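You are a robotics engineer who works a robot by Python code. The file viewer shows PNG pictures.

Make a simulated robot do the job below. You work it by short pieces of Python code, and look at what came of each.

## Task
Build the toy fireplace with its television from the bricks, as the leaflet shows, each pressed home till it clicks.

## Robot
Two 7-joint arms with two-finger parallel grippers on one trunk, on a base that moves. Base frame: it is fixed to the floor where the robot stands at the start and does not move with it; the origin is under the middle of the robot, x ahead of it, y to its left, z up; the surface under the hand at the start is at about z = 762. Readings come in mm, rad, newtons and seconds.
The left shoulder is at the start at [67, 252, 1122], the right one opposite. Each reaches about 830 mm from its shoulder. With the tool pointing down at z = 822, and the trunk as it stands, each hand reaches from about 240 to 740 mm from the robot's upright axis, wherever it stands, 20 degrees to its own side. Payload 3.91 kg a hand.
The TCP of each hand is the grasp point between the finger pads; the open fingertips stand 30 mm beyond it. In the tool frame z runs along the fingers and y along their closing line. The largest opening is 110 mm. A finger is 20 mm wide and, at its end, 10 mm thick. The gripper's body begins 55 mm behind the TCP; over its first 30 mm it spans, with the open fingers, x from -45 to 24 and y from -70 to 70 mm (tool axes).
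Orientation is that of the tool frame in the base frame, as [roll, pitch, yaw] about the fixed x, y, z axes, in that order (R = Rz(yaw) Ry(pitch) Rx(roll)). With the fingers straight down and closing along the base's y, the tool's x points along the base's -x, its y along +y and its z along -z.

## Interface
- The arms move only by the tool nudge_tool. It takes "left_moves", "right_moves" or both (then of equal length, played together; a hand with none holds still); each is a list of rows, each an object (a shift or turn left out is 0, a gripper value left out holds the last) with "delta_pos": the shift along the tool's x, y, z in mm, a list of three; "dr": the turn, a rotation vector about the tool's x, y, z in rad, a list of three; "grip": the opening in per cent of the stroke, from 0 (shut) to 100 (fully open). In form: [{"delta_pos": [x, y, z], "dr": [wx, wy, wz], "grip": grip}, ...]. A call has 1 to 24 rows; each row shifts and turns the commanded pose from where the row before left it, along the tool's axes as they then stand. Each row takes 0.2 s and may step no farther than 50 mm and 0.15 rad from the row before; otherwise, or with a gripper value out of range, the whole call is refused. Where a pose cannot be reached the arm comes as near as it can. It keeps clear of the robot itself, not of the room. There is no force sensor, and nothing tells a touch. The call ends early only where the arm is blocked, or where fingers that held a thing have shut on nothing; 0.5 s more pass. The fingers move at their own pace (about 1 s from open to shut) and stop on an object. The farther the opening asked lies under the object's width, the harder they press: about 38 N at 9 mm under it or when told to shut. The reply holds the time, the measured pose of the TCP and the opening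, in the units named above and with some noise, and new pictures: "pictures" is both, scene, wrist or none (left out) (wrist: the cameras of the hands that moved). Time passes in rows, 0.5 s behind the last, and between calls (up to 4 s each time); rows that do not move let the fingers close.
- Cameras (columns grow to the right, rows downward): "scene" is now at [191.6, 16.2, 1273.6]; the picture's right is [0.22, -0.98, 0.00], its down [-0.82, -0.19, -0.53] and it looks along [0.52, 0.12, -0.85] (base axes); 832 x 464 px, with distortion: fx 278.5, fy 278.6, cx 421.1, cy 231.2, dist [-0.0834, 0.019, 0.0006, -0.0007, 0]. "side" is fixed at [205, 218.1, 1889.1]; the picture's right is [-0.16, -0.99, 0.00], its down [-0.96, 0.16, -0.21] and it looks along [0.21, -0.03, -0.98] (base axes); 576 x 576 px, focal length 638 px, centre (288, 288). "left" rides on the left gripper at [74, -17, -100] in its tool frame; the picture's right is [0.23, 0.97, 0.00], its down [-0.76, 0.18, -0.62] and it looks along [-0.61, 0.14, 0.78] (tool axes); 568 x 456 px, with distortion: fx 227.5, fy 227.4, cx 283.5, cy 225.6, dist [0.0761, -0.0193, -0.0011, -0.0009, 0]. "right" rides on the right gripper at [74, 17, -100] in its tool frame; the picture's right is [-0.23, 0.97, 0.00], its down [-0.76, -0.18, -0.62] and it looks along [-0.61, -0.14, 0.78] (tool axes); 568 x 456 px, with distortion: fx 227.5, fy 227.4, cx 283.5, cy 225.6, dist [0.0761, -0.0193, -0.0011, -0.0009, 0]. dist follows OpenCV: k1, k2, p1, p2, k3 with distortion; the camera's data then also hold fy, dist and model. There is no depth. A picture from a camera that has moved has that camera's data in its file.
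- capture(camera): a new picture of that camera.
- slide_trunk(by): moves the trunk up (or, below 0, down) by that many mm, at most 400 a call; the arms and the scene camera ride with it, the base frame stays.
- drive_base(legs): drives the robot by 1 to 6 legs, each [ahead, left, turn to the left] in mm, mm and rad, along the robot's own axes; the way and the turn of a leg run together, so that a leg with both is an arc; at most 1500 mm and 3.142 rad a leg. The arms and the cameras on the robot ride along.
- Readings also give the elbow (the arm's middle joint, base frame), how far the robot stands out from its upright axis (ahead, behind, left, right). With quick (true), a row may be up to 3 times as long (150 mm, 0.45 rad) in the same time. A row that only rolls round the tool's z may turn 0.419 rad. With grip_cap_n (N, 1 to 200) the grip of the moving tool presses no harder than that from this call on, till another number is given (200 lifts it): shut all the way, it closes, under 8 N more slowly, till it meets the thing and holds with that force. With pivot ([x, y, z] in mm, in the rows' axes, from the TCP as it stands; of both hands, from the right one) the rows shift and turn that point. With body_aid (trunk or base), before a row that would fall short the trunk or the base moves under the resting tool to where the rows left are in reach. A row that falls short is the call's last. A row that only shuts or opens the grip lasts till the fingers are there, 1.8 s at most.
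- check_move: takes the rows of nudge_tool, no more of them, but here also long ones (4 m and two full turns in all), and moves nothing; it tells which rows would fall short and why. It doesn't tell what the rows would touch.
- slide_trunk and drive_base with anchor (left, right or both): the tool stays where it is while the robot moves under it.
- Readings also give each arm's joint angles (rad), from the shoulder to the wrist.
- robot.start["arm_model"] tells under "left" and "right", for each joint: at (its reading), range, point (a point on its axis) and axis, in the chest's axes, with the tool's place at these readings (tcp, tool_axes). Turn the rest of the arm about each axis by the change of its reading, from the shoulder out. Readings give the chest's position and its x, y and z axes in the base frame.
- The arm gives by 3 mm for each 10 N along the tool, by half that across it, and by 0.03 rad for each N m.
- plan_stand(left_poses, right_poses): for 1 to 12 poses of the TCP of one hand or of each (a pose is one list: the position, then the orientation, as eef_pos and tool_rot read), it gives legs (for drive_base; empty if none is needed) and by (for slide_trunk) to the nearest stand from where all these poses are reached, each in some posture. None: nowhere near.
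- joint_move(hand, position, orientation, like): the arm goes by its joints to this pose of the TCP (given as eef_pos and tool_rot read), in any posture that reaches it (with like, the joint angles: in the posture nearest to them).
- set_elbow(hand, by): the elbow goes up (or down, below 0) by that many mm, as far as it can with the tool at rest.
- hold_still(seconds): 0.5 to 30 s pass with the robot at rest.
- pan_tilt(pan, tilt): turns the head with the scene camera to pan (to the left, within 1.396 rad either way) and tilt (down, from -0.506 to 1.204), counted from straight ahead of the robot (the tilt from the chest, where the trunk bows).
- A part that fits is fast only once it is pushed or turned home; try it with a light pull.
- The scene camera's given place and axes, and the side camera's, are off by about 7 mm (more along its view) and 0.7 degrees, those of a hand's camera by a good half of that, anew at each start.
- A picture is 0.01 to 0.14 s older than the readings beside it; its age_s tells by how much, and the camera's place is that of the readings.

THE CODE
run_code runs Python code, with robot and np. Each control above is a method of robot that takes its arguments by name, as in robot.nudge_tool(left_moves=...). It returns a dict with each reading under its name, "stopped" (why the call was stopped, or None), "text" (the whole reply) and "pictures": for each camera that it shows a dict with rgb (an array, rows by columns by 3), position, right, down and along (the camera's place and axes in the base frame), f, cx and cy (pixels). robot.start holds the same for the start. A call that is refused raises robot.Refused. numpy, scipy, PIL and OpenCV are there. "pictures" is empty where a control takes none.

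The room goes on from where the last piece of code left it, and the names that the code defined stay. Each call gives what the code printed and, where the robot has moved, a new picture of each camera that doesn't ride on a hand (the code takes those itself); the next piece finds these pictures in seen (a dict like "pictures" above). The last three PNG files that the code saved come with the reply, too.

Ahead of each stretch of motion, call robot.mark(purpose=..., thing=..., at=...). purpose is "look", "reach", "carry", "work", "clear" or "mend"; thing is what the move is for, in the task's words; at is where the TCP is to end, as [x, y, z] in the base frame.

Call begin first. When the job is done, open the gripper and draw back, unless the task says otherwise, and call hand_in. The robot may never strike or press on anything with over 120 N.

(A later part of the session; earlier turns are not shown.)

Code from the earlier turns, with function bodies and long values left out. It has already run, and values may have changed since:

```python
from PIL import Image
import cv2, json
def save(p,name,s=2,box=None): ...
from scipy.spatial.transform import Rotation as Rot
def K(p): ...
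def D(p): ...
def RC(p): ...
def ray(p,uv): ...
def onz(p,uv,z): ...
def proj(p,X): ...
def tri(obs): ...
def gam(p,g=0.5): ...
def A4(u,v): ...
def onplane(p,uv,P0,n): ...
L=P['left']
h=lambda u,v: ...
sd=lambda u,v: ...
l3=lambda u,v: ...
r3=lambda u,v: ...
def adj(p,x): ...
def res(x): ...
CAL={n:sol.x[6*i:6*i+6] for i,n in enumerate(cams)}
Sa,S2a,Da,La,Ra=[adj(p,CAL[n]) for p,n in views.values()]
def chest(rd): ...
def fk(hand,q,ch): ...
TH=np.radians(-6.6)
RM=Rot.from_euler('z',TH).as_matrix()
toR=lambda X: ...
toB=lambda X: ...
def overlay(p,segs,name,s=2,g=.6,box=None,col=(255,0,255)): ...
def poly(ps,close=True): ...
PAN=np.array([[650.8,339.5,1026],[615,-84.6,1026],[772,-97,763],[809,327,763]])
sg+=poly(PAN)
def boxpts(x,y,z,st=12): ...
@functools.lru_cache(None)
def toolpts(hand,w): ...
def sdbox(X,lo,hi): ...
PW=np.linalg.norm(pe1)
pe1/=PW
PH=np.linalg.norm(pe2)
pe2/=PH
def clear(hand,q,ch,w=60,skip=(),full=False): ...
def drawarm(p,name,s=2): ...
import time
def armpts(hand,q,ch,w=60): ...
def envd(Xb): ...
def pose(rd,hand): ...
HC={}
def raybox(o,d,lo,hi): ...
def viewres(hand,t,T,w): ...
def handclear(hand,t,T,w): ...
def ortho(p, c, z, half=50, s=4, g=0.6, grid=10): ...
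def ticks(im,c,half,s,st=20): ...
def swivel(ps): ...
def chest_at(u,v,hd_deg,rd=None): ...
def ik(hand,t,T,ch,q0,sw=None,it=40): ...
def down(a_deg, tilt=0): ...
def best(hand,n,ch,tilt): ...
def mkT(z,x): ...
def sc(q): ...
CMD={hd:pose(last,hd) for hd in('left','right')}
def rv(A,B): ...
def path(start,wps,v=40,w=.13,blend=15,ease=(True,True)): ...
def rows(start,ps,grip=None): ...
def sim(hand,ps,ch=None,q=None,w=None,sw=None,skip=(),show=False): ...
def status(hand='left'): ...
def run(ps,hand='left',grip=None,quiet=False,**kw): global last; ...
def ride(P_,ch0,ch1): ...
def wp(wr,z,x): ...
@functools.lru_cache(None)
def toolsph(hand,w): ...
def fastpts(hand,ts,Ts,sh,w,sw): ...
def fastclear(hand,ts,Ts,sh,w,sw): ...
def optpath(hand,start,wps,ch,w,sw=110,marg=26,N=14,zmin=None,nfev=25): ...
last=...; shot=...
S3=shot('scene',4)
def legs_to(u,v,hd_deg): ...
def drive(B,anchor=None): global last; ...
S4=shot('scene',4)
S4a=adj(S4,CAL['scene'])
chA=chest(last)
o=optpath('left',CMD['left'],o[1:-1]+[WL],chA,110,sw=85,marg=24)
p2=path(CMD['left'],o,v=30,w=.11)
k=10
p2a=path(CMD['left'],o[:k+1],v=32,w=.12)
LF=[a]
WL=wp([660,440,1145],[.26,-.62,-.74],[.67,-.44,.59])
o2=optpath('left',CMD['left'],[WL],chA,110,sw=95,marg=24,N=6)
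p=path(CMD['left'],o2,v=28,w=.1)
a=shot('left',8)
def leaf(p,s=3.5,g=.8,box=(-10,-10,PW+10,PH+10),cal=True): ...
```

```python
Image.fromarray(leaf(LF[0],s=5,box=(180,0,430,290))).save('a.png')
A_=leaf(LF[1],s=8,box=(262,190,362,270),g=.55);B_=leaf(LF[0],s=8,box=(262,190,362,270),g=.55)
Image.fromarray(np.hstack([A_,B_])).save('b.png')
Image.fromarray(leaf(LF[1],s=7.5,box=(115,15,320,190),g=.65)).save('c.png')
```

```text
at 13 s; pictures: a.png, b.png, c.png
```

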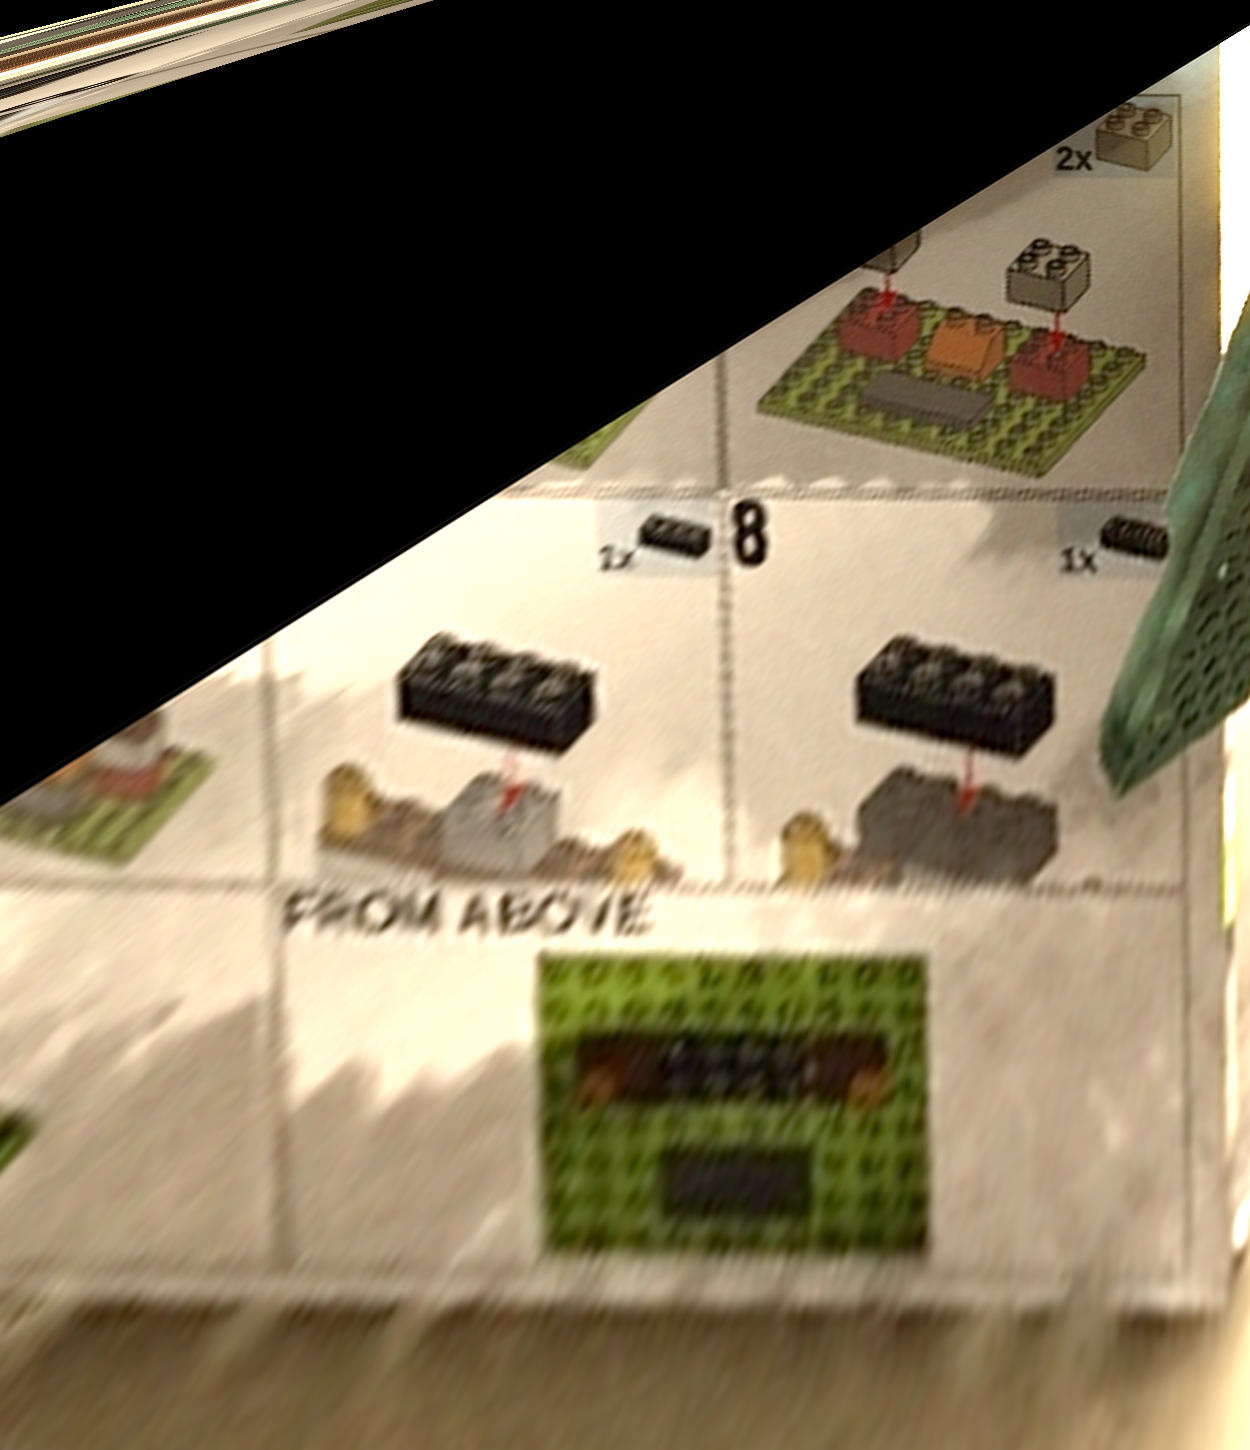

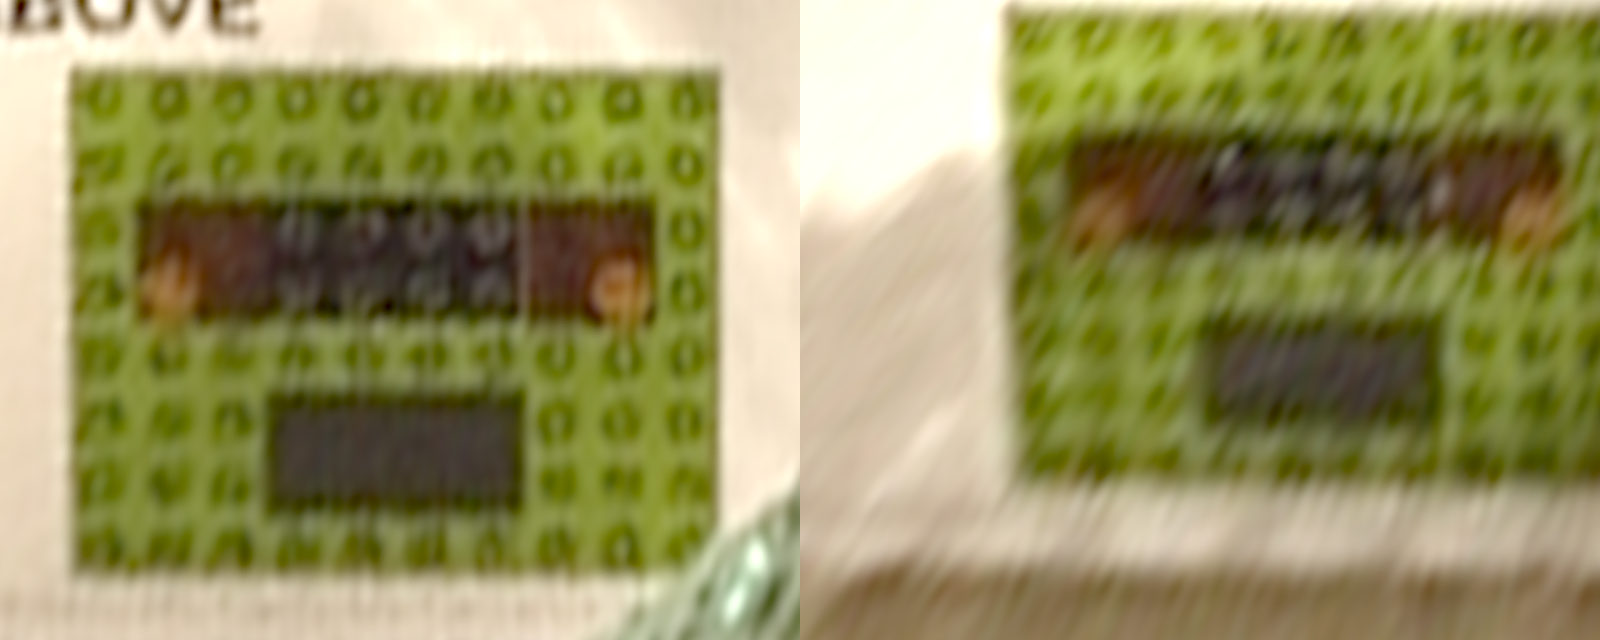

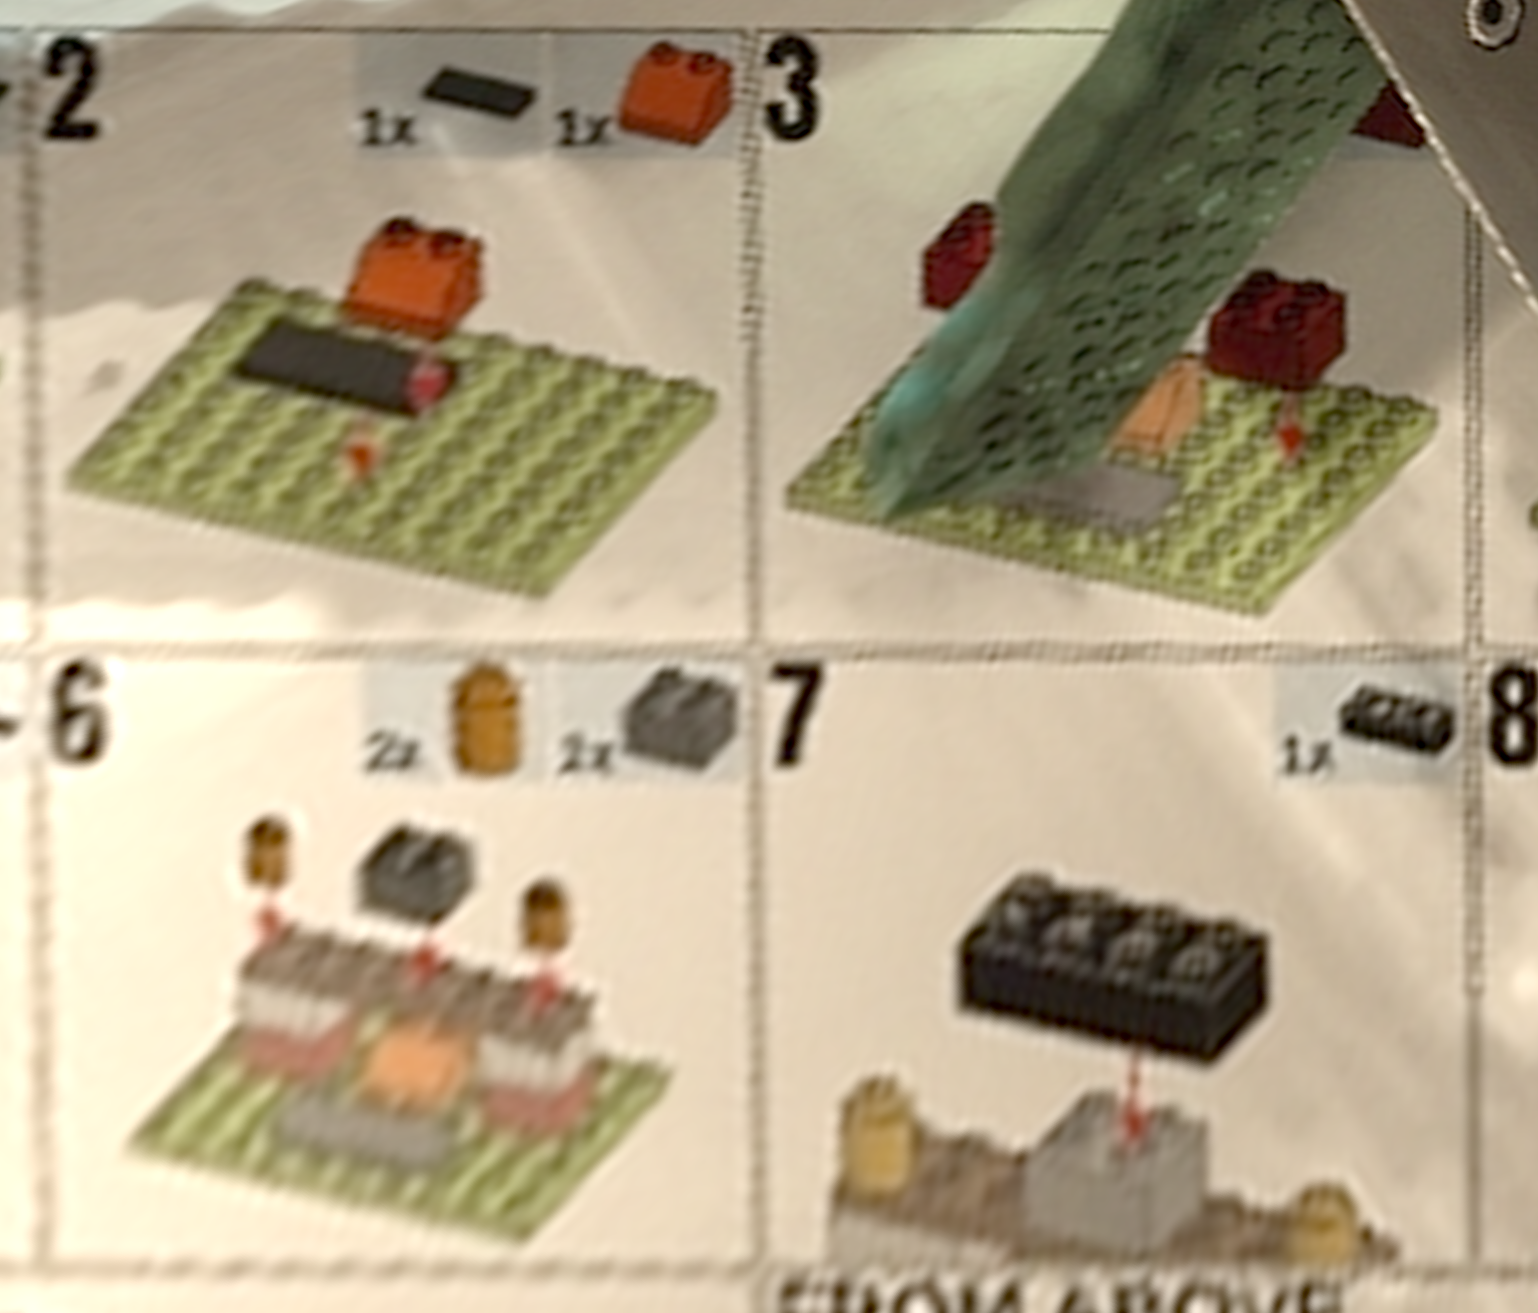

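```python
PAN=toB([[603,409,1030],[619,-13,1030],[772,-8,763],[760,417,763]])
pe1=PAN[0]-PAN[1];PW=np.linalg.norm(pe1)+2;pe1/=np.linalg.norm(pe1)
pe2=PAN[2]-PAN[1];pe2-=pe1*(pe2@pe1);PH=np.linalg.norm(pe2);pe2/=PH
pn=np.cross(pe2,pe1);PF=np.array([pe1,pe2,pn]).T
TG={'tile':((492,-82,771),[36,-144,-54]),'orange':((410,-186,774),[-47,133]),'red2':((680,-83,774),[-40,50,-130]),'white2':((627,-54,774),[-37,53,-127]),
'black1':((644,-179,774),[-62,28]),'black2':((722,-180,774),[52,-38,-128]),'y1':((467,37,774),[0,-45]),'y2':((539,4,774),[0,-45]),'grey':((520,285,774),[-19]),
'red1':((380,277,774),[0,-90]),'white1':((477,541,774),[-14,76]),'brown':((733,506,772),[90,-90]),
'P_tile':((579,517,778),[-4,86]),'P_or':((627,514,780),[-4]),'P_L':((630,562,790),[-4,86]),'P_R':((624,466,790),[-4,86,-94]),'P_brown':((627,514,816),[86,-94]),'P_cL':((622,570,825),[-4,40,86]),'P_cR':((615,458,825),[-4,-50,-94]),'P_tv':((627,514,863),[-4,86,-94])}
svs=[-200,-150,-100,-50,0,50,100,150,200,250,300]
def table(su,sw):
  print('su',su,'sw',sw,' '*6,*['%9d'%s for s in svs])
  for n,(c,As) in TG.items():
    for a_ in As:
        o_=[]
        for sv in svs:
            tl=np.array([0,5,-5,10,-10,15,-15,20]);Ts=np.array([down(a_,k) for k in tl]);ts=toB(c)-22*Ts[:,:,2]
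            d,Ld=fastclear('left',ts,Ts,toB([su,sv,1122]),46,sw);d2,_=fastclear('left',ts+[0,0,30],Ts,toB([su,sv,1122]),46,sw)
            d=np.minimum(np.minimum(d,d2).min(1),25);d[(Ld>628)|(Ld<250)]=-99;i=d.argmax()
            o_.append('%4d(%3d)'%(d[i],tl[i]) if d[i]>-99 else '    -    ')
        print('%-12s %5d  '%(n,a_),*o_)
table(230,95)
```

```text
su 230 sw 95             -200      -150      -100       -50         0        50       100       150       200       250       300
tile            36     25(  0)   25(  0)   25(  0)   25(  0)   25(  0)   25(  0)   25(-10)    8(-15)   -2( 20)    6( 20)   21( 20)
tile          -144     25(  0)   25(  0)   25(  0)   25(  0)   25(  0)   25(  0)   25( 10)    8( 15)   -2( 20)    1(-15)   15(-15)
tile           -54     25(  0)   25(  0)   25(  0)   25(  0)   25(  0)   25(  0)   25( 10)   17( 20)   -1( 20)    0(-15)   15(-15)
orange         -47      4(-15)   18(-10)   25( -5)   25(  0)   17( 10)    5( 20)   -1(-10)    5(-10)   16( -5)   25(  0)   25(  0)
orange         133    -19( 15)  -12( 10)   -4(  5)    4(  0)   17(-10)    3(-15)   -2(-15)    2(  0)   11( -5)   24(-10)   25(-10)
red2           -40    -16(-15)  -21( 15)  -26( 15)  -27( 20)  -25( 20)  -30( 20)  -37( 20)  -42( 20)  -46( 20)  -48( 20)  -47( 20)
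red2            50     17( 20)    6( 20)   -4( 20)  -16( 20)  -26( 20)  -34( 20)  -38( 20)  -41( 20)  -40( 20)  -36( 20)  -26( 20)
red2          -130      1(-15)   -7(-15)  -17(-15)  -26(-15)  -35(-15)  -43(-15)  -48(-15)  -50( 15)  -51(-15)  -47(-15)  -39(-15)
white2         -37      7( 20)    4( 20)    1( 20)    0( 20)   -2( 20)   -3( 20)   -4( 20)   -4( 20)   -9( 20)  -12( 20)  -13( 20)
white2          53     25( 15)   25( 20)   19( 20)    7( 20)   -1( 20)   -9( 20)  -14( 20)  -18( 20)  -19( 20)  -18( 20)  -14( 20)
white2        -127     -6(-15)   -6(-15)   -6(-15)   -6(-15)   -9(-15)  -17(-15)  -23(-15)  -27(-15)  -28(-15)  -28(-15)  -25(-15)
black1         -62     25(  0)   17(  0)    6(  0)    0(-10)   -6(-10)   -8(-10)   -8(-10)   -5(-10)    1(-10)   -8(  0)  -20( 10)
black1          28     13(-10)    7( -5)    2(  0)   -3(  5)   -7( 10)   -8( 10)  -11( 10)   -9( 10)   -7( 10)   -3(  5)     -    
black2          52      0(-10)  -10( -5)  -19( -5)  -19(  0)  -23(  0)  -24(  0)  -23(  0)  -21(  0)     -         -         -    
black2         -38     17(  0)    4( -5)   -1( -5)  -12( -5)  -19(-10)  -19(-10)  -12(-10)   -7( -5)  -32(  5)  -34( 15)     -    
black2        -128     12( -5)   10( -5)    1(-10)   -2(-10)   -9(-15)  -11(-15)   -9(-15)   -3(-10)     -         -         -    
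y1               0     25(  0)   25(  0)   25(  0)   25(  0)   25(  0)   25(  0)   25(  0)   25(  0)   21(-15)    1(-15)  -10(-15)
y1             -45     25(  0)   25(  0)   25(  0)   25(  0)   25(  0)   25(  0)   25(  0)   25(  0)   25(  5)   14( 20)   -4( 20)
y2               0     25(  0)   25(  0)   25(  5)   25(  5)   25(  5)   25(  5)   25(  5)   25(  5)    7(  5)   -6(  0)  -10( 20)
y2             -45     25(  0)   25(  0)   25(  5)   25(  5)   25(  5)   25(  5)   25(  5)   25(  5)   25( 20)    6( 20)   -7( 20)
grey           -19     25(  0)   25(  0)   25(  0)   25(  0)   25(  0)   25(  0)   25(  0)   25(  0)   25(  0)   25(  0)   12( -5)
red1             0     25(  0)   25(  0)   25(  0)   25(  0)   25(  0)   25(  0)   25(  0)   25( -5)   25(-15)   25(-15)   -2(-15)
red1           -90     25(  0)   25(  0)   25(  0)   25(  0)   25(  0)   25(  0)   25(  0)   25( 10)   25( 20)     -         -    
white1         -14       -         -         -         -       25(  0)   25(  0)   25(  0)   25(  0)   25(  0)   25(  0)   17( 20)
white1          76       -         -         -       25( 10)   25(  0)   25(  0)   25(  0)   25(  0)   25(  0)   25(  0)   25( 10)
brown           90       -         -         -         -         -         -      -59( 20)  -23(  5)    3( -5)    3( -5)    3( -5)
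brown          -90       -         -         -         -         -         -         -      -23( -5)    3(  5)    3(  5)    3(  5)
P_tile          -4       -         -         -         -       25( 10)   25(  0)   25(  0)   25(  0)   25(  0)   25(  0)   13( 20)
P_tile          86       -         -         -       -7( 20)   25(  5)   25(  0)   25(  0)   25(  0)   25(  0)   25(  0)    5(  0)
P_or            -4       -         -         -         -         -       25(  5)   25(  0)   25(  0)   25(  0)   25(  5)    7( 20)
P_L             -4       -         -         -         -         -       18( 20)   21(  0)   22(-15)   22(-15)   22(-15)   -6( 10)
P_L             86       -         -         -         -         -        7( 15)   25(  5)   25(  5)   25(  5)   20( 10)  -22( -5)
P_R             -4       -         -         -       18( 20)   18( 20)   20( 20)   22( 20)   24( 20)   25( 20)   25( 20)   11( 20)
P_R             86       -         -         -      -38( 20)  -17(  0)  -17(  0)  -17(  0)  -17(  0)  -17(  0)  -17(  0)  -23(  5)
P_R            -94       -         -         -      -38(-15)  -11(  0)    6( 10)   25( 15)   25( 10)   25( 10)   21( 20)  -23( -5)
P_brown         86       -         -         -         -      -19( 15)   -5(  0)   17(-10)   17(-10)   17(-10)   17(-10)  -24(-15)
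P_brown        -94       -         -         -         -      -13(-10)    9(  0)   22( -5)   25( -5)   25( -5)   18(  0)  -23( 20)
P_cL            -4       -         -         -         -         -       10( 20)   13(  0)   14(-15)   14(-15)   14(-15)  -10(  5)
P_cL            40       -         -         -         -         -       25( 10)   25(  5)   25( 10)   25( 10)   25( 15)    0( 20)
P_cL            86       -         -         -         -         -       21( 10)   25(  5)   25(  5)   25(  5)   19( 10)  -19(  0)
P_cR            -4       -         -         -       19( 20)   20( 20)   22( 20)   24( 20)   25( 20)   25( 20)   25( 20)   13( 20)
P_cR           -50       -         -         -         -       25( 15)   25( 15)   25( 15)   25( 15)   25( 15)   25( 15)    3( 20)
P_cR           -94       -         -         -      -18( -5)    0(  5)   18( 20)   25( 20)   25( 20)   25( 20)   19( 20)  -23( 20)
P_tv            -4       -         -         -         -       25( 15)   25(  0)   25(  0)   25(  0)   25(  0)   25( 10)    1( 20)
P_tv            86       -         -         -         -      -21( 20)    9( -5)   22(-10)   22(-10)   22(-10)   15(-10)  -26(-15)
P_tv           -94       -         -         -         -        7(-10)   23( -5)   25( -5)   25( -5)   25( -5)   15(  0)  -25( 20)
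at 13 s; pictures: none, as the robot has not moved
```

```python
W4=(toB([575,505,880]),down(80,0))
ch=chest(last)
o3=optpath('left',CMD['left'],o2[:-1][::-1]+[o[10],o[8],W4],ch,110,sw=95,marg=24,N=12)
p=path(CMD['left'],o3,v=32,w=.12);sim('left',p)
print(robot.check_move(left_moves=rows(CMD['left'],p))['text'])
robot.mark(purpose="reach",thing="grey tile",at=[float(x) for x in toB([492,-82,795])])
run(p,grip={len(p)-8:52})
PL1=shot('left',4);save(gam(PL1,.7),'a.png',2.5)
b=shot('right',2);overlay(adj(b,CAL['right']),poly(toB([[-190,-1250,0],[480,-1250,0],[480,-262,0],[-190,-262,0]]))+poly(toB([[486,-1250,800],[486,-262,800],[486,-262,100],[486,-1250,100]])),'b.png')
```

```text
n 18 worst (14.0, 'panel', 'cam', 17) bad [] q [ 1.61  1.58 -1.28  1.78  1.54 -1.42  1.72] sw 84
every row is in reach
t 17.2 stop None room [577.61 503.93 878.5 ] err [ 2.61 -1.07 -1.5 ] [0.15 0.   0.49] w 52.1 
 q [1.501, 1.571, -1.173, 1.766, 1.539, -1.412, 1.71] sw 84 (13.753266682387945, 'panel', 'cam') base [114.6, -8.1, -0.238] chest [160.4, -21.1, 1131.2]
at 17 s; pictures: scene, side, a.png, b.png
```

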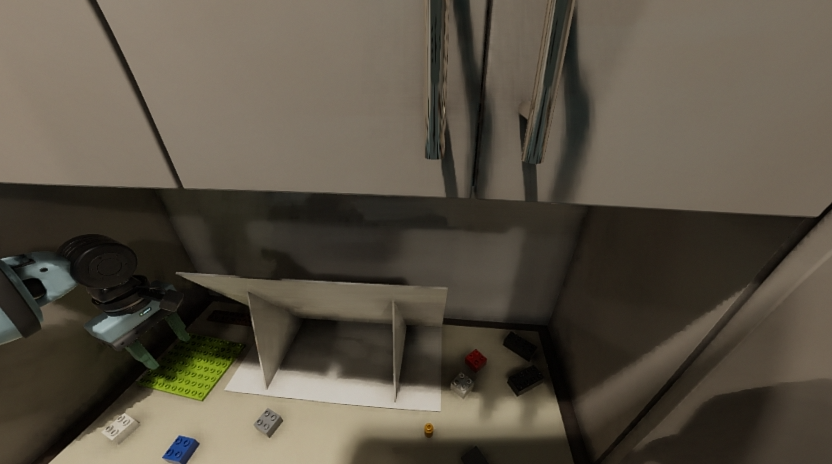

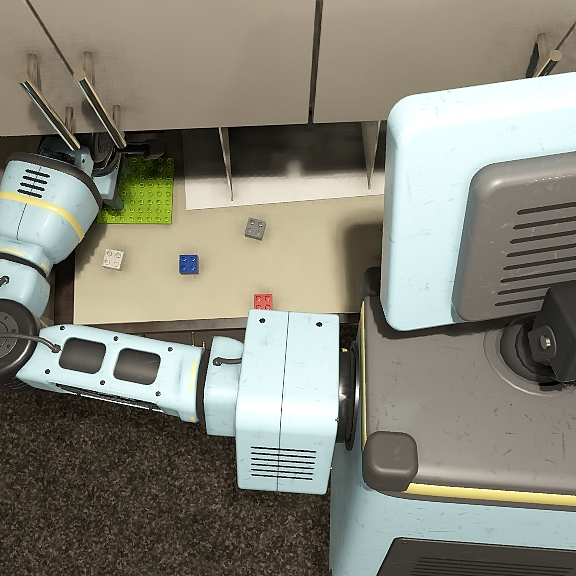

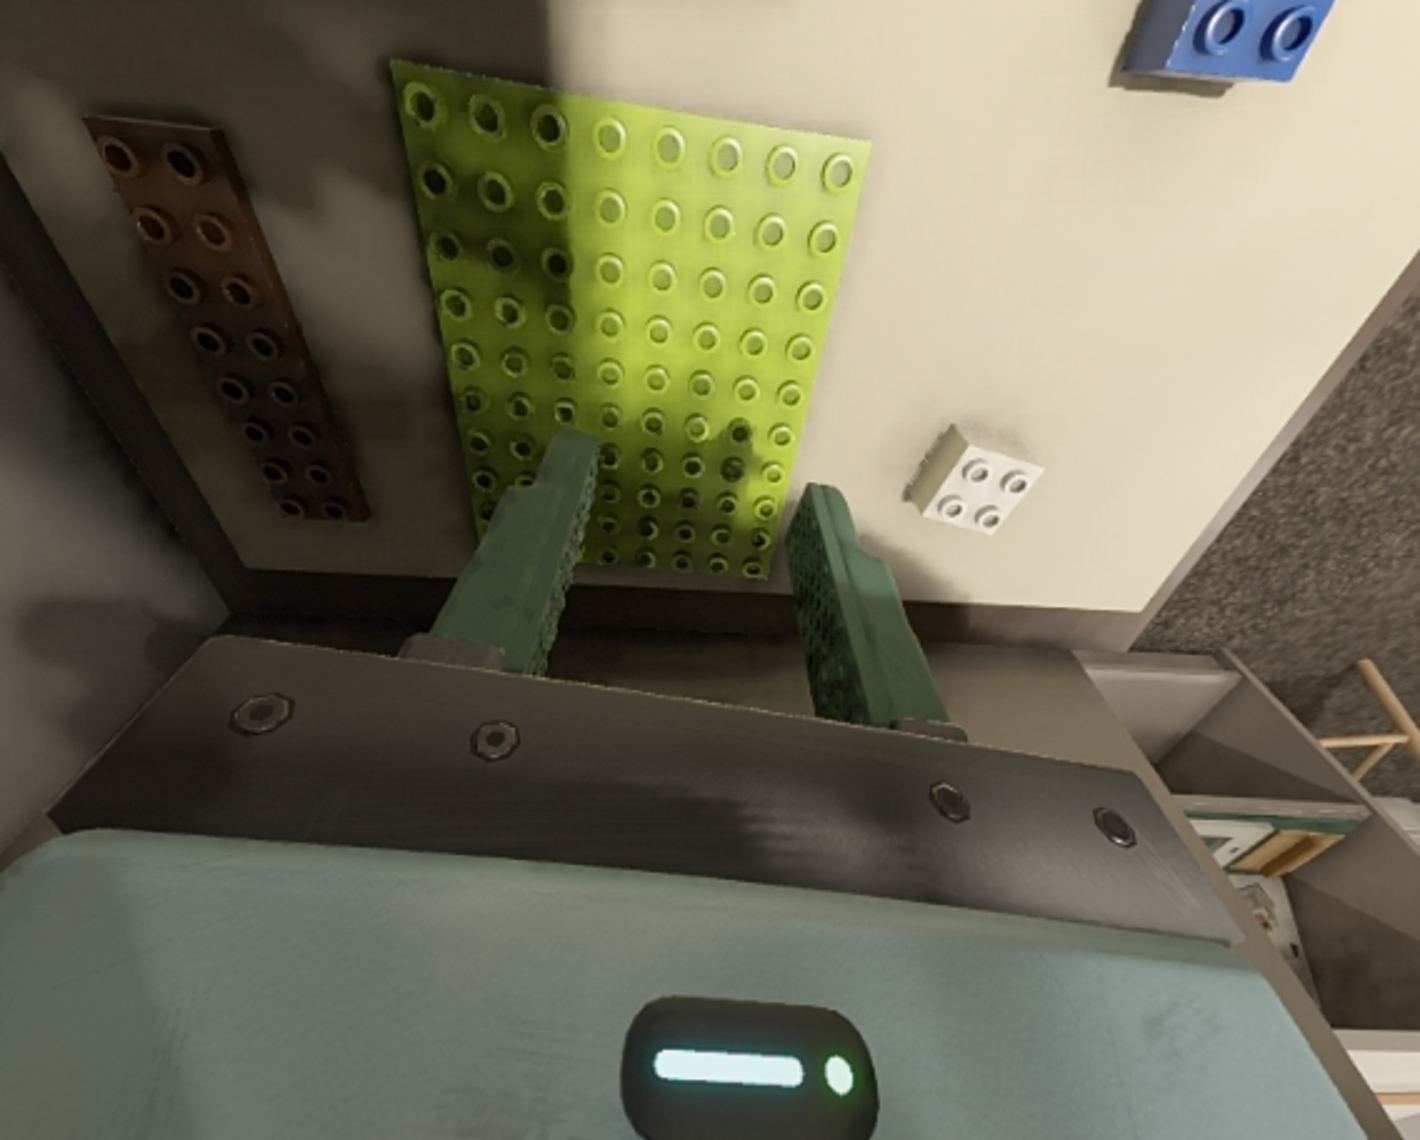

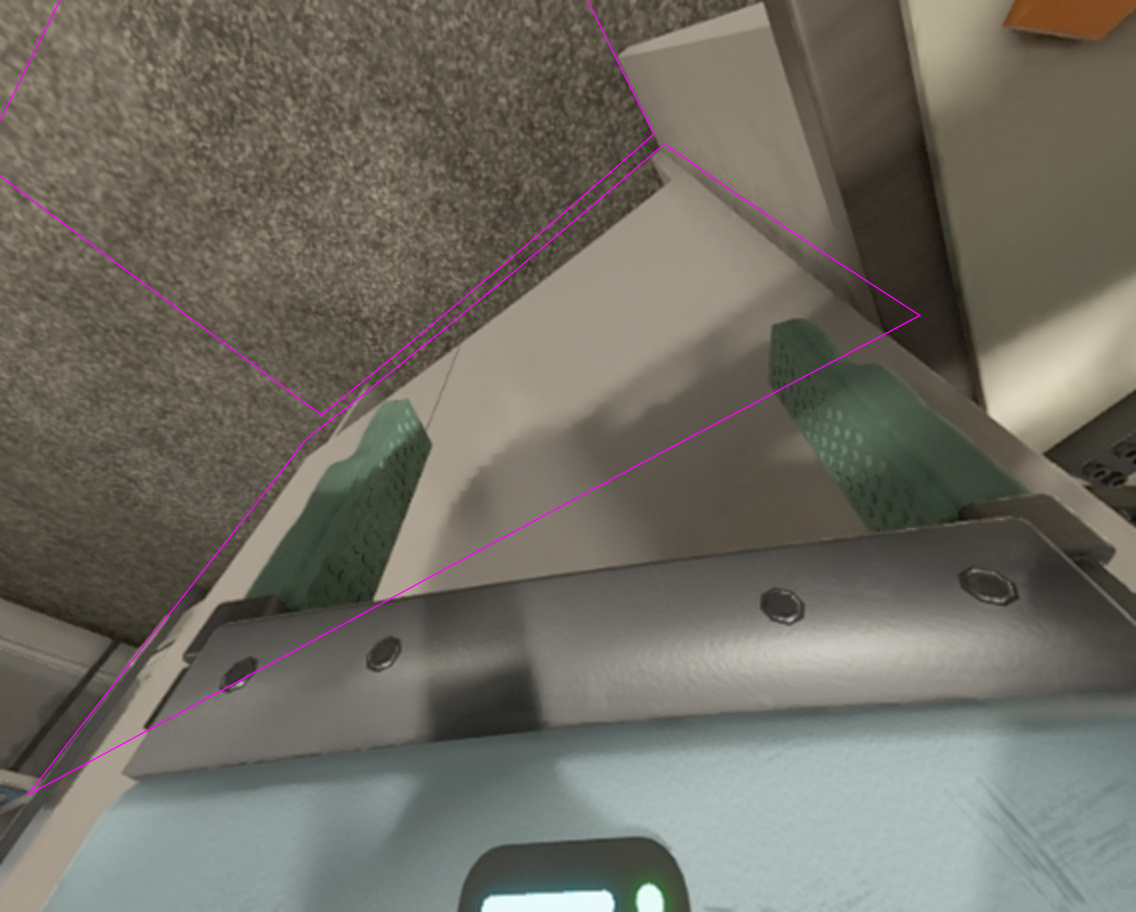

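```python
from scipy.ndimage import gaussian_filter, binary_dilation, binary_erosion
G=dict(pitch=16.,sr=4.8,si=3.2,sh=3.4)
SS=3
_yy,_xx=np.mgrid[0:456*SS,0:568*SS]
_n=cv2.undistortPointsIter(np.c_[(_xx.ravel()+.5)/SS-.5,(_yy.ravel()+.5)/SS-.5].reshape(-1,1,2),K(L),D(L),None,None,(3,20,1e-9)).reshape(456*SS,568*SS,2)
RAYS=np.dstack([_n,np.ones(_n.shape[:2])]).astype(np.float32)
def part(nx,ny,h,kind='brick'): return dict(nx=nx,ny=ny,h=h,kind=kind)
# part frame: origin at the centre of the TOP face, z up
def cast(pt,o,d):
    """returns class id, angle, depth.  0 bg,1 top,2..5 sides,6 slope,7 stud ring,8 hole floor,9 stud wall,10 hole wall,11 round wall"""
    n=len(d);cls=np.zeros(n,np.int8);ang=np.zeros(n,np.float32);dep=np.full(n,np.inf,np.float32)
    hx,hy,H=pt['nx']*8-.1,pt['ny']*8-.1,pt['h'];dx,dy,dz=d.T;dz=np.where(np.abs(dz)<1e-6,-1e-6,dz);dd=dx*dx+dy*dy+1e-12
    if pt['kind']=='round':
        R_=pt.get('r',7.8);t=-o[2]/dz;m=((o[0]+t*dx)**2+(o[1]+t*dy)**2<R_**2)&(t>0);cls[m]=1;dep[m]=t[m]
        b=o[0]*dx+o[1]*dy;q=b*b-dd*(o[0]**2+o[1]**2-R_**2);t=(-b-np.sqrt(np.maximum(q,0)))/dd;z=o[2]+t*dz
        m=(q>0)&(z<0)&(z>-H)&(t>0);cls[m]=11;dep[m]=t[m];ang[m]=np.arctan2(o[1]+t*dy,o[0]+t*dx)[m]
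    else:
        pl=[((0,0,1),0,1),((1,0,0),hx,2),((-1,0,0),hx,3),((0,1,0),hy,4),((0,-1,0),hy,5),((0,0,-1),H,1)]
        if pt['kind']=='slope': pl.append(((-(H-pt.get('lip',3.4))/16,0,1),0,6))
        tn=np.full(n,-np.inf,np.float32);tf=np.full(n,np.inf,np.float32);c=np.zeros(n,np.int8)
        for nn,k,i in pl:
            den=d@np.array(nn,np.float32);den=np.where(den==0,1e-9,den);t=(k-o@nn)/den
            u=(den<0)&(t>tn);tn=np.where(u,t,tn);c[u]=i;tf=np.where(den>0,np.minimum(tf,t),tf)
        m=(tn<tf)&(tn>0);cls[m]=c[m];dep[m]=tn[m]
    if pt['kind']!='tile':
        sh,sr,si=G['sh'],G['sr'],G['si'];tm=(sh/2-o[2])/dz
        ix=np.clip(np.floor((o[0]+tm*dx)/16+pt['nx']/2),1 if pt['kind']=='slope' else 0,pt['nx']-1);iy=np.clip(np.floor((o[1]+tm*dy)/16+pt['ny']/2),0,pt['ny']-1)
        ox=o[0]-(ix+.5-pt['nx']/2)*16;oy=o[1]-(iy+.5-pt['ny']/2)*16
        b=ox*dx+oy*dy;q=b*b-dd*(ox*ox+oy*oy-sr*sr);t=(-b-np.sqrt(np.maximum(q,0)))/dd;z=o[2]+t*dz
        m=(q>0)&(z>0)&(z<sh)&(t>0);cls[m]=9;dep[m]=t[m];ang[m]=np.arctan2((oy+t*dy)[m],(ox+t*dx)[m])
        t=(sh-o[2])/dz;r2=(ox+t*dx)**2+(oy+t*dy)**2;m=(r2<sr*sr)&(t>0);cls[m]=7;dep[m]=t[m]
        m&=r2<si*si;q=b*b-dd*(ox*ox+oy*oy-si*si);t=(-b+np.sqrt(np.maximum(q,0)))/dd;z=o[2]+t*dz
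        cls[m]=8;m&=z>0;cls[m]=10;ang[m]=np.arctan2((oy+t*dy)[m],(ox+t*dx)[m])
    return cls,ang,dep
def M4(t,R):
    M=np.eye(4);M[:3,:3]=R;M[:3,3]=t;return M
inv=np.linalg.inv
def camM(p): return M4(p['position'],RC(p))
def roomM(u,v,z,a): return M4(toB([u,v,z]),Rot.from_euler('z',np.radians(a)+TH).as_matrix())
def desc(M):
    e=Rot.from_matrix(RM.T@M[:3,:3]).as_euler('xyz',degrees=True);return np.r_[toR(M[:3,3]),e]
def cproj(X): return cv2.projectPoints(np.asarray(X,float).reshape(-1,1,3),np.zeros(3),np.zeros(3),K(L),D(L))[0].reshape(-1,2)
def wire(pt):
    hx,hy,H=pt['nx']*8-.1,pt['ny']*8-.1,pt['h'];Ls=[];a=np.linspace(0,2*np.pi,25)
    def seg(*ps):Ls.append(np.vstack([np.linspace(ps[i],ps[i+1],8) for i in range(len(ps)-1)]))
    if pt['kind']=='round':
        for z in(0,-H):Ls.append(np.c_[7.8*np.cos(a),7.8*np.sin(a),a*0+z])
    else:
        x0=0 if pt['kind']=='slope' else -hx
        seg([x0,-hy,0],[hx,-hy,0],[hx,hy,0],[x0,hy,0],[x0,-hy,0]);seg([-hx,-hy,-H],[hx,-hy,-H],[hx,hy,-H],[-hx,hy,-H],[-hx,-hy,-H])
        for y in(-hy,hy):seg([hx,y,0],[hx,y,-H]);seg([x0,y,0],[-hx,y,-H+min(3.4,H)],[-hx,y,-H])
    if pt['kind']!='tile':
        for i in range(1 if pt['kind']=='slope' else 0,pt['nx']):
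            for j in range(pt['ny']):Ls.append(np.c_[(i+.5-pt['nx']/2)*16+G['sr']*np.cos(a),(j+.5-pt['ny']/2)*16+G['sr']*np.sin(a),a*0+G['sh']])
    return Ls
def tf(M,X): return np.asarray(X)@M[:3,:3].T+M[:3,3]
def draw(p,items,name=None,box=None,s=None,g=.6):
    if box is None:
        uv=np.vstack([cproj(tf(M,np.vstack(wire(pt)))) for pt,M in items]);box=[int(max(0,uv[:,0].min()-15)),int(max(0,uv[:,1].min()-15)),int(min(568,uv[:,0].max()+15)),int(min(456,uv[:,1].max()+15))]
    s=s or max(2,int(900/max(box[2]-box[0],box[3]-box[1])))
    im=cv2.resize(gam(p,g)[box[1]:box[3],box[0]:box[2]],None,fx=s,fy=s,interpolation=cv2.INTER_CUBIC);ov=im.copy()
    for k,(pt,M) in enumerate(items):
        for X in wire(pt):
            uv=(cproj(tf(M,X))-box[:2]+.5)*s-.5;cv2.polylines(ov,[np.round(uv*16).astype(np.int32)],False,[(255,0,255),(0,255,255),(255,255,0)][k%3],1,cv2.LINE_AA,4)
    im=cv2.addWeighted(im,.35,ov,.65,0)
    if name:Image.fromarray(im).save(name)
    return im
PLATE=part(8,10,6.4)
# first guess by PnP on the four corner studs and two more
q25=lambda u,v:[u/2.5-.3,v/2.5-.3]
obj=np.array([[56,-72,3.4],[-56,-72,3.4],[-56,72,3.4],[56,40,3.4],[8,-8,3.4],[8,72,3.4]]);img=np.array([q25(420,103),q25(841,171),q25(756,570),q25(482,481),q25(609,325),q25(608,556)])
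ok,r_,t_=cv2.solvePnP(obj,img,K(L),D(L),flags=cv2.SOLVEPNP_IPPE);Mp=M4(t_.ravel(),cv2.Rodrigues(r_)[0])
print(desc(camM(PL1)@Mp),desc(camM(adj(PL1,CAL['left']))@Mp))
draw(PL1,[(PLATE,Mp)],'a.png');save(gam(PL1,.7),'b.png',9,(430,0,568,60));save(gam(PL1,.5),'c.png',7,(20,15,240,130))
```

```text
[ 600.63  487.95  792.65  130.82    1.07 -176.54] [ 594.69  491.5   789.04  130.65    0.84 -176.11]
at 17 s; pictures: a.png, b.png, c.png
```

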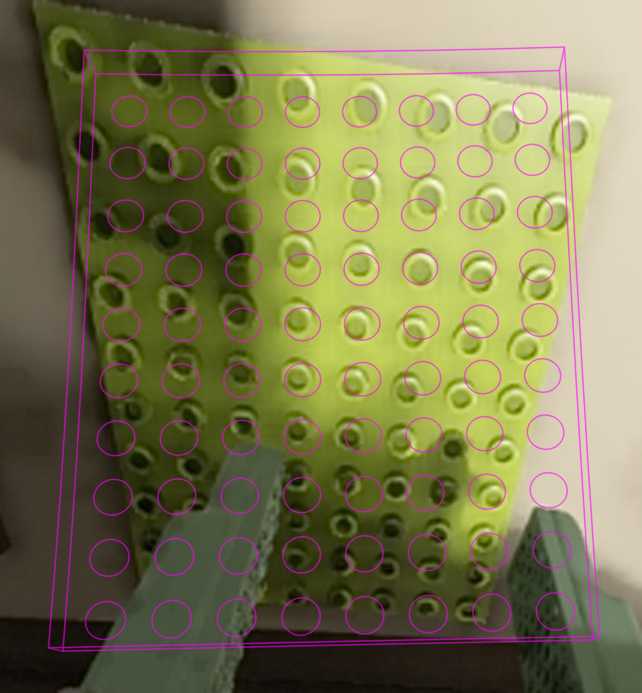

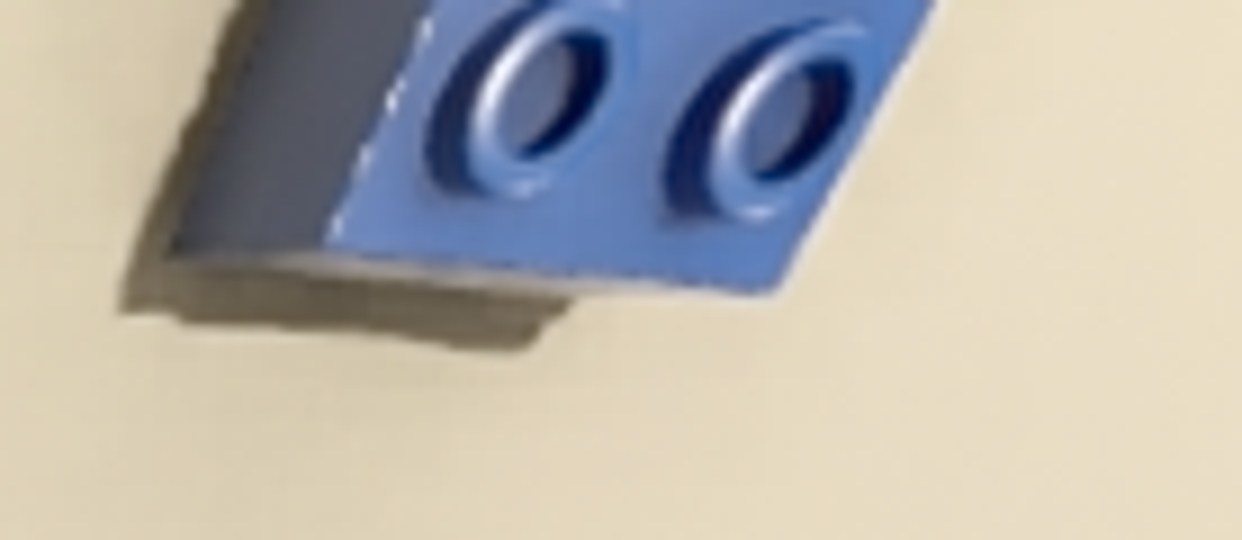

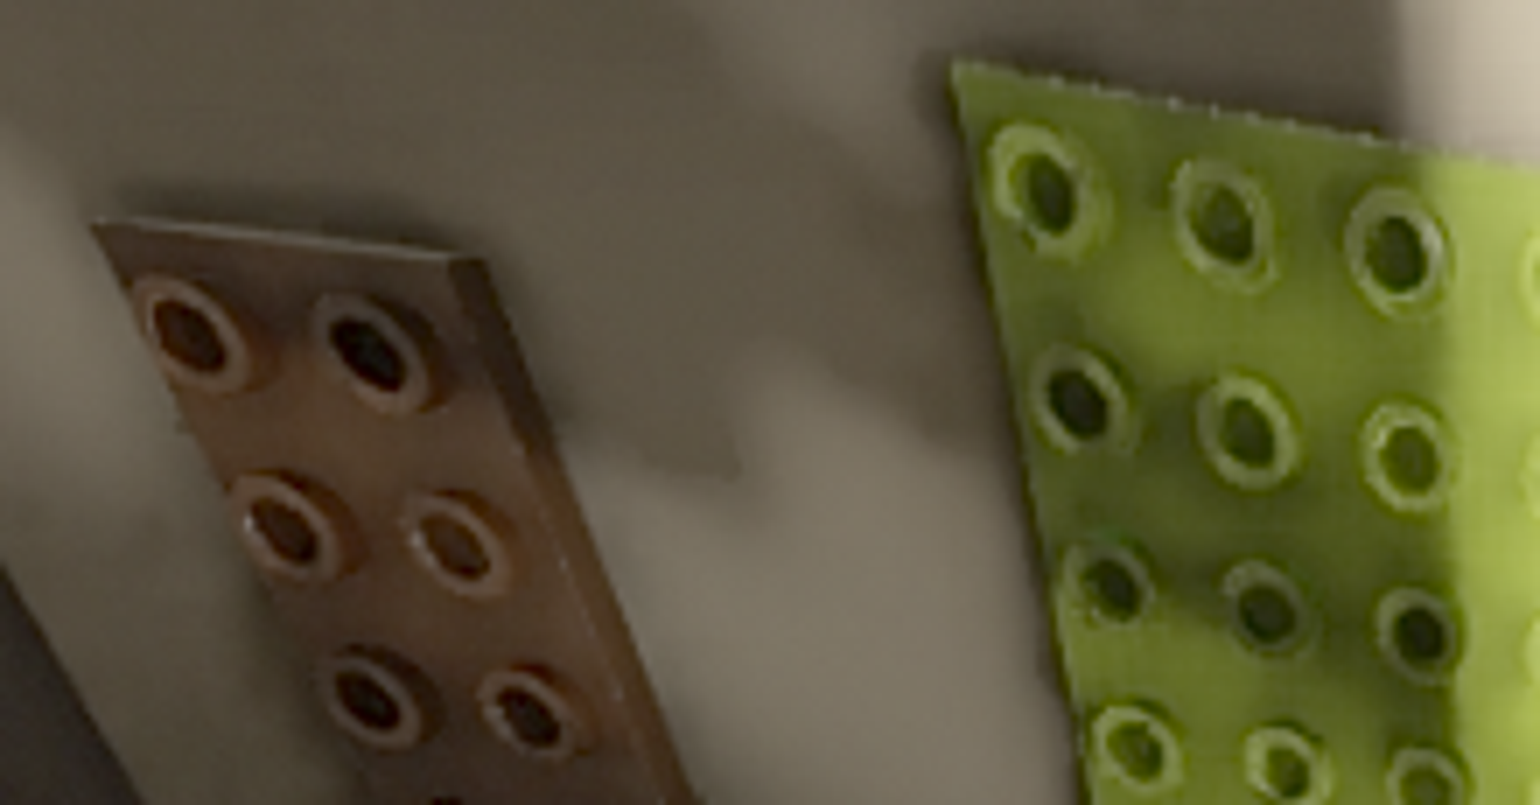

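```python
from scipy.ndimage import minimum_filter, distance_transform_edt
R1=RAYS[1::3,1::3]
def sil(pt,M,dil=0):
    Mi=inv(M);c,_,dep=cast(pt,Mi[:3,3],R1.reshape(-1,3)@Mi[:3,:3].T.astype(np.float32));dep=dep.reshape(456,568)
    return minimum_filter(dep,2*dil+1) if dil else dep
HE=M4(np.array([73.6,-19,-99.3])+HC['left'][1]@CAL['left'][:3],HC['left'][1]@Rot.from_rotvec(CAL['left'][3:]).as_matrix())  # camera in tool
def handdepth(w,dil=3):
    d=R1.reshape(-1,3)@HE[:3,:3].T;o=HE[:3,3];dep=np.full(len(d),np.inf)
    bx=[([-24,-62,-100],[19,62,-52])]
    for s in(1,-1):
        for th,z0,z1 in((10.5,0,30),(16,-60,8)):
            a,b=sorted((s*w/2,s*(w/2+th)));bx.append(([-10.3,a,z0],[10.3,b,z1]))
    for lo_,hi_ in bx:
        a=(np.array(lo_)-o)/d;b=(np.array(hi_)-o)/d;t0=np.minimum(a,b).max(1);m=(t0<np.maximum(a,b).min(1))&(t0>0);dep[m]=np.minimum(dep[m],t0[m])
    return minimum_filter(dep.reshape(456,568),2*dil+1)
def feats(pt,M,box,sig=.55):
    x0,y0,x1,y1=box;Mi=inv(M);H_,W_=y1-y0,x1-x0
    cls,ang,dep=cast(pt,Mi[:3,3],RAYS[y0*SS:y1*SS,x0*SS:x1*SS].reshape(-1,3)@Mi[:3,:3].T.astype(np.float32))
    pix=((np.arange(H_*SS)//SS)[:,None]*W_+(np.arange(W_*SS)//SS)[None]).ravel()
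    F=[np.bincount(pix*12+cls,minlength=H_*W_*12).reshape(-1,12)]
    for k,no in((7,2),(9,2),(10,2),(11,3)):
        m=cls==k
        for j in range(1,no+1):
            for fn in(np.cos,np.sin):F.append(np.bincount(pix[m],fn(j*ang[m])*.6/j,H_*W_)[:,None])
    F=(np.hstack(F)/SS**2).astype(np.float32).reshape(H_,W_,-1)
    F=gaussian_filter(F,(sig,sig,0),mode='nearest')
    return F,dep.reshape(H_,SS,W_,SS).min((1,3))
def fit(p,pt,M,occ=(),dof=None,it=10,w=None,mask=None,prior=None,ret=False,sigs=(1.3,1.3,.9),quiet=False):
    """M: part in camera. dof: 6xk matrix in the part frame (t,rot)."""
    M=M.copy();B=np.eye(6) if dof is None else (np.eye(6)[:,dof] if isinstance(dof,list) else dof)
    w=p['rd']['left_gripper_width'] if w is None else w
    od=handdepth(w)
    for q_,Mq in occ: od=np.minimum(od,sil(q_,Mq,2))
    I0=np.sqrt(np.asarray(p['rgb'],np.float32)+4)*16;tot=np.zeros(B.shape[1])
    for k in range(it):
        ex=sigs[k] if k<len(sigs) else 0
        if k<=len(sigs):
            d0=sil(pt,M,4 if ex else 3);m=np.isfinite(d0)&~(od<d0+3)
            if mask is not None:m&=mask
            ys,xs=np.nonzero(m);box=(max(xs.min()-3,0),max(ys.min()-3,0),min(xs.max()+4,568),min(ys.max()+4,456))
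            Mi=inv(M);d=R1[ys,xs]@Mi[:3,:3].T;o=Mi[:3,3];X=o+d*((2-o[2])/d[:,2])[:,None];Z=o[2]+d[:,2]*d0[ys,xs]
            pid=np.clip(np.floor(X[:,0]/16+pt['nx']/2),0,pt['nx']-1)*100+np.clip(np.floor(X[:,1]/16+pt['ny']/2),0,pt['ny']-1)+10000*(Z<-7)
            groups=[np.nonzero(pid==i)[0] for i in np.unique(pid)];groups=[g for g in groups if len(g)>25]
            I=gaussian_filter(I0,(ex,ex,0)) if ex else I0
        F,dep=feats(pt,M,box,np.hypot(.55,ex));yy,xx=ys-box[1],xs-box[0]
        dep=minimum_filter(dep,3);ix=distance_transform_edt(~np.isfinite(dep),return_distances=False,return_indices=True);dep=dep[ix[0],ix[1]]
        Gy,Gx=np.gradient(F,axis=(0,1));A=F[yy,xx];Ax=Gx[yy,xx];Ay=Gy[yy,xx];Y=I[ys,xs]
        Xc=R1[ys,xs]*dep[yy,xx][:,None];Xp=tf(inv(M),Xc)
        V=np.stack([(b[:3]+np.cross(b[3:],Xp))@M[:3,:3].T for b in B.T],1);n=R1[ys,xs]
        fl=(V[:,:,:2]-n[:,None,:2]*V[:,:,2:])/Xc[:,None,2:]*238
        Hs=np.zeros((B.shape[1],)*2);gs=np.zeros(B.shape[1]);cost=0;mod=np.zeros_like(Y);nn=0
        for g in groups:
            u=(xs[g]-xs[g].mean())/20;v=(ys[g]-ys[g].mean())/20;a=A[g];sd_=a[:,2:7].sum(1)+a[:,11]
            a=np.c_[a,a[:,0]*u,a[:,0]*v,a[:,1]*u,a[:,1]*v,sd_*u,sd_*v].astype(float);wt=np.ones(len(g))
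            ym=Y[g].mean(0)
            for _ in range(2):
                aw=a*wt[:,None];Pi=np.linalg.solve(aw.T@a+.03*np.eye(a.shape[1]),aw.T);c=Pi@(Y[g]-ym);r=Y[g]-ym-a@c
                r2=(r*r).mean(1);s2=np.median(r2)*2+1;wt=1/(1+r2/(4*s2))
            nf=A.shape[1];J=(Ax[g]@c[:nf])[:,:,None]*fl[g][:,None,:,0]+(Ay[g]@c[:nf])[:,:,None]*fl[g][:,None,:,1]
            J=J.reshape(len(g),-1);J=(J-a@(Pi@J)).reshape(len(g),3,-1);Jw=J*(wt/s2)[:,None,None]
            Hs+=np.einsum('nci,ncj->ij',Jw,J);gs-=np.einsum('nci,nc->i',Jw,r);cost+=len(g)*np.log((wt*r2).mean()+.5);nn+=len(g);mod[g]=a@c+ym
        Hs/=40;gs/=40
        if prior is not None:
            Wp=np.diag(1/np.array(prior,float)**2);Hs=Hs+Wp;gs=gs-Wp@tot
        x=np.linalg.solve(Hs,gs);tot+=x;x=B@x;M=M@M4(x[:3],Rot.from_rotvec(x[3:]).as_matrix())
        if k>len(sigs) and np.abs(x*[1,1,1,30,30,30]).max()<.01:break
    sg_=np.sqrt(np.diag(B@inv(Hs)@B.T))*[1,1,1,57.3,57.3,57.3]
    if not quiet:print('   fit it',k,'cost %.3f'%(cost/nn),'sd',sg_,'last %.2f'%np.abs(x*[1,1,1,30,30,30]).max())
    return (M,cost/nn) if ret else M
def pnp(obj,img,M0):
    ok,r_,t_=cv2.solvePnP(np.array(obj,float),np.array(img,float),K(L),D(L),cv2.Rodrigues(M0[:3,:3].copy())[0],M0[:3,3].copy().reshape(3,1),True);return M4(t_.ravel(),cv2.Rodrigues(r_)[0])
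G['sh']=4.4;obj[:,2]=4.4
Mp=pnp(obj,img,inv(camM(PL1))@roomM(610,515,768,-3.7))
t0=time.time();Mp=fit(PL1,PLATE,Mp);print(time.time()-t0)
print(desc(camM(PL1)@Mp),desc(camM(adj(PL1,CAL['left']))@Mp))
draw(PL1,[(PLATE,Mp)],'a.png',s=5)
for key,vals in(('sh',(3.2,3.6,4,4.4,4.8)),('sr',(4.4,4.6,4.8,5)),('si',(2.8,3,3.2,3.4))):
    cs=[]
    for v_ in vals:
        G[key]=v_;cs.append(fit(PL1,PLATE,Mp,it=3,sigs=(),ret=True,quiet=True)[1])
    print(key,vals,np.round(cs,3).tolist());G[key]=vals[int(np.argmin(cs))]
```

```text
fit it 9 cost 3.465 sd [0.05 0.04 0.13 0.14 0.19 0.05] last 0.06
1.4939937591552734
[605.5  510.51 773.52   2.43  -0.72  -4.41] [599.3  514.14 769.96   2.57  -0.47  -3.97]
sh (3.2, 3.6, 4, 4.4, 4.8) [3.511, 3.5, 3.495, 3.486, 3.471]
sr (4.4, 4.6, 4.8, 5) [3.462, 3.477, 3.471, 3.472]
si (2.8, 3, 3.2, 3.4) [3.421, 3.444, 3.462, 3.484]
at 17 s; pictures: a.png
```

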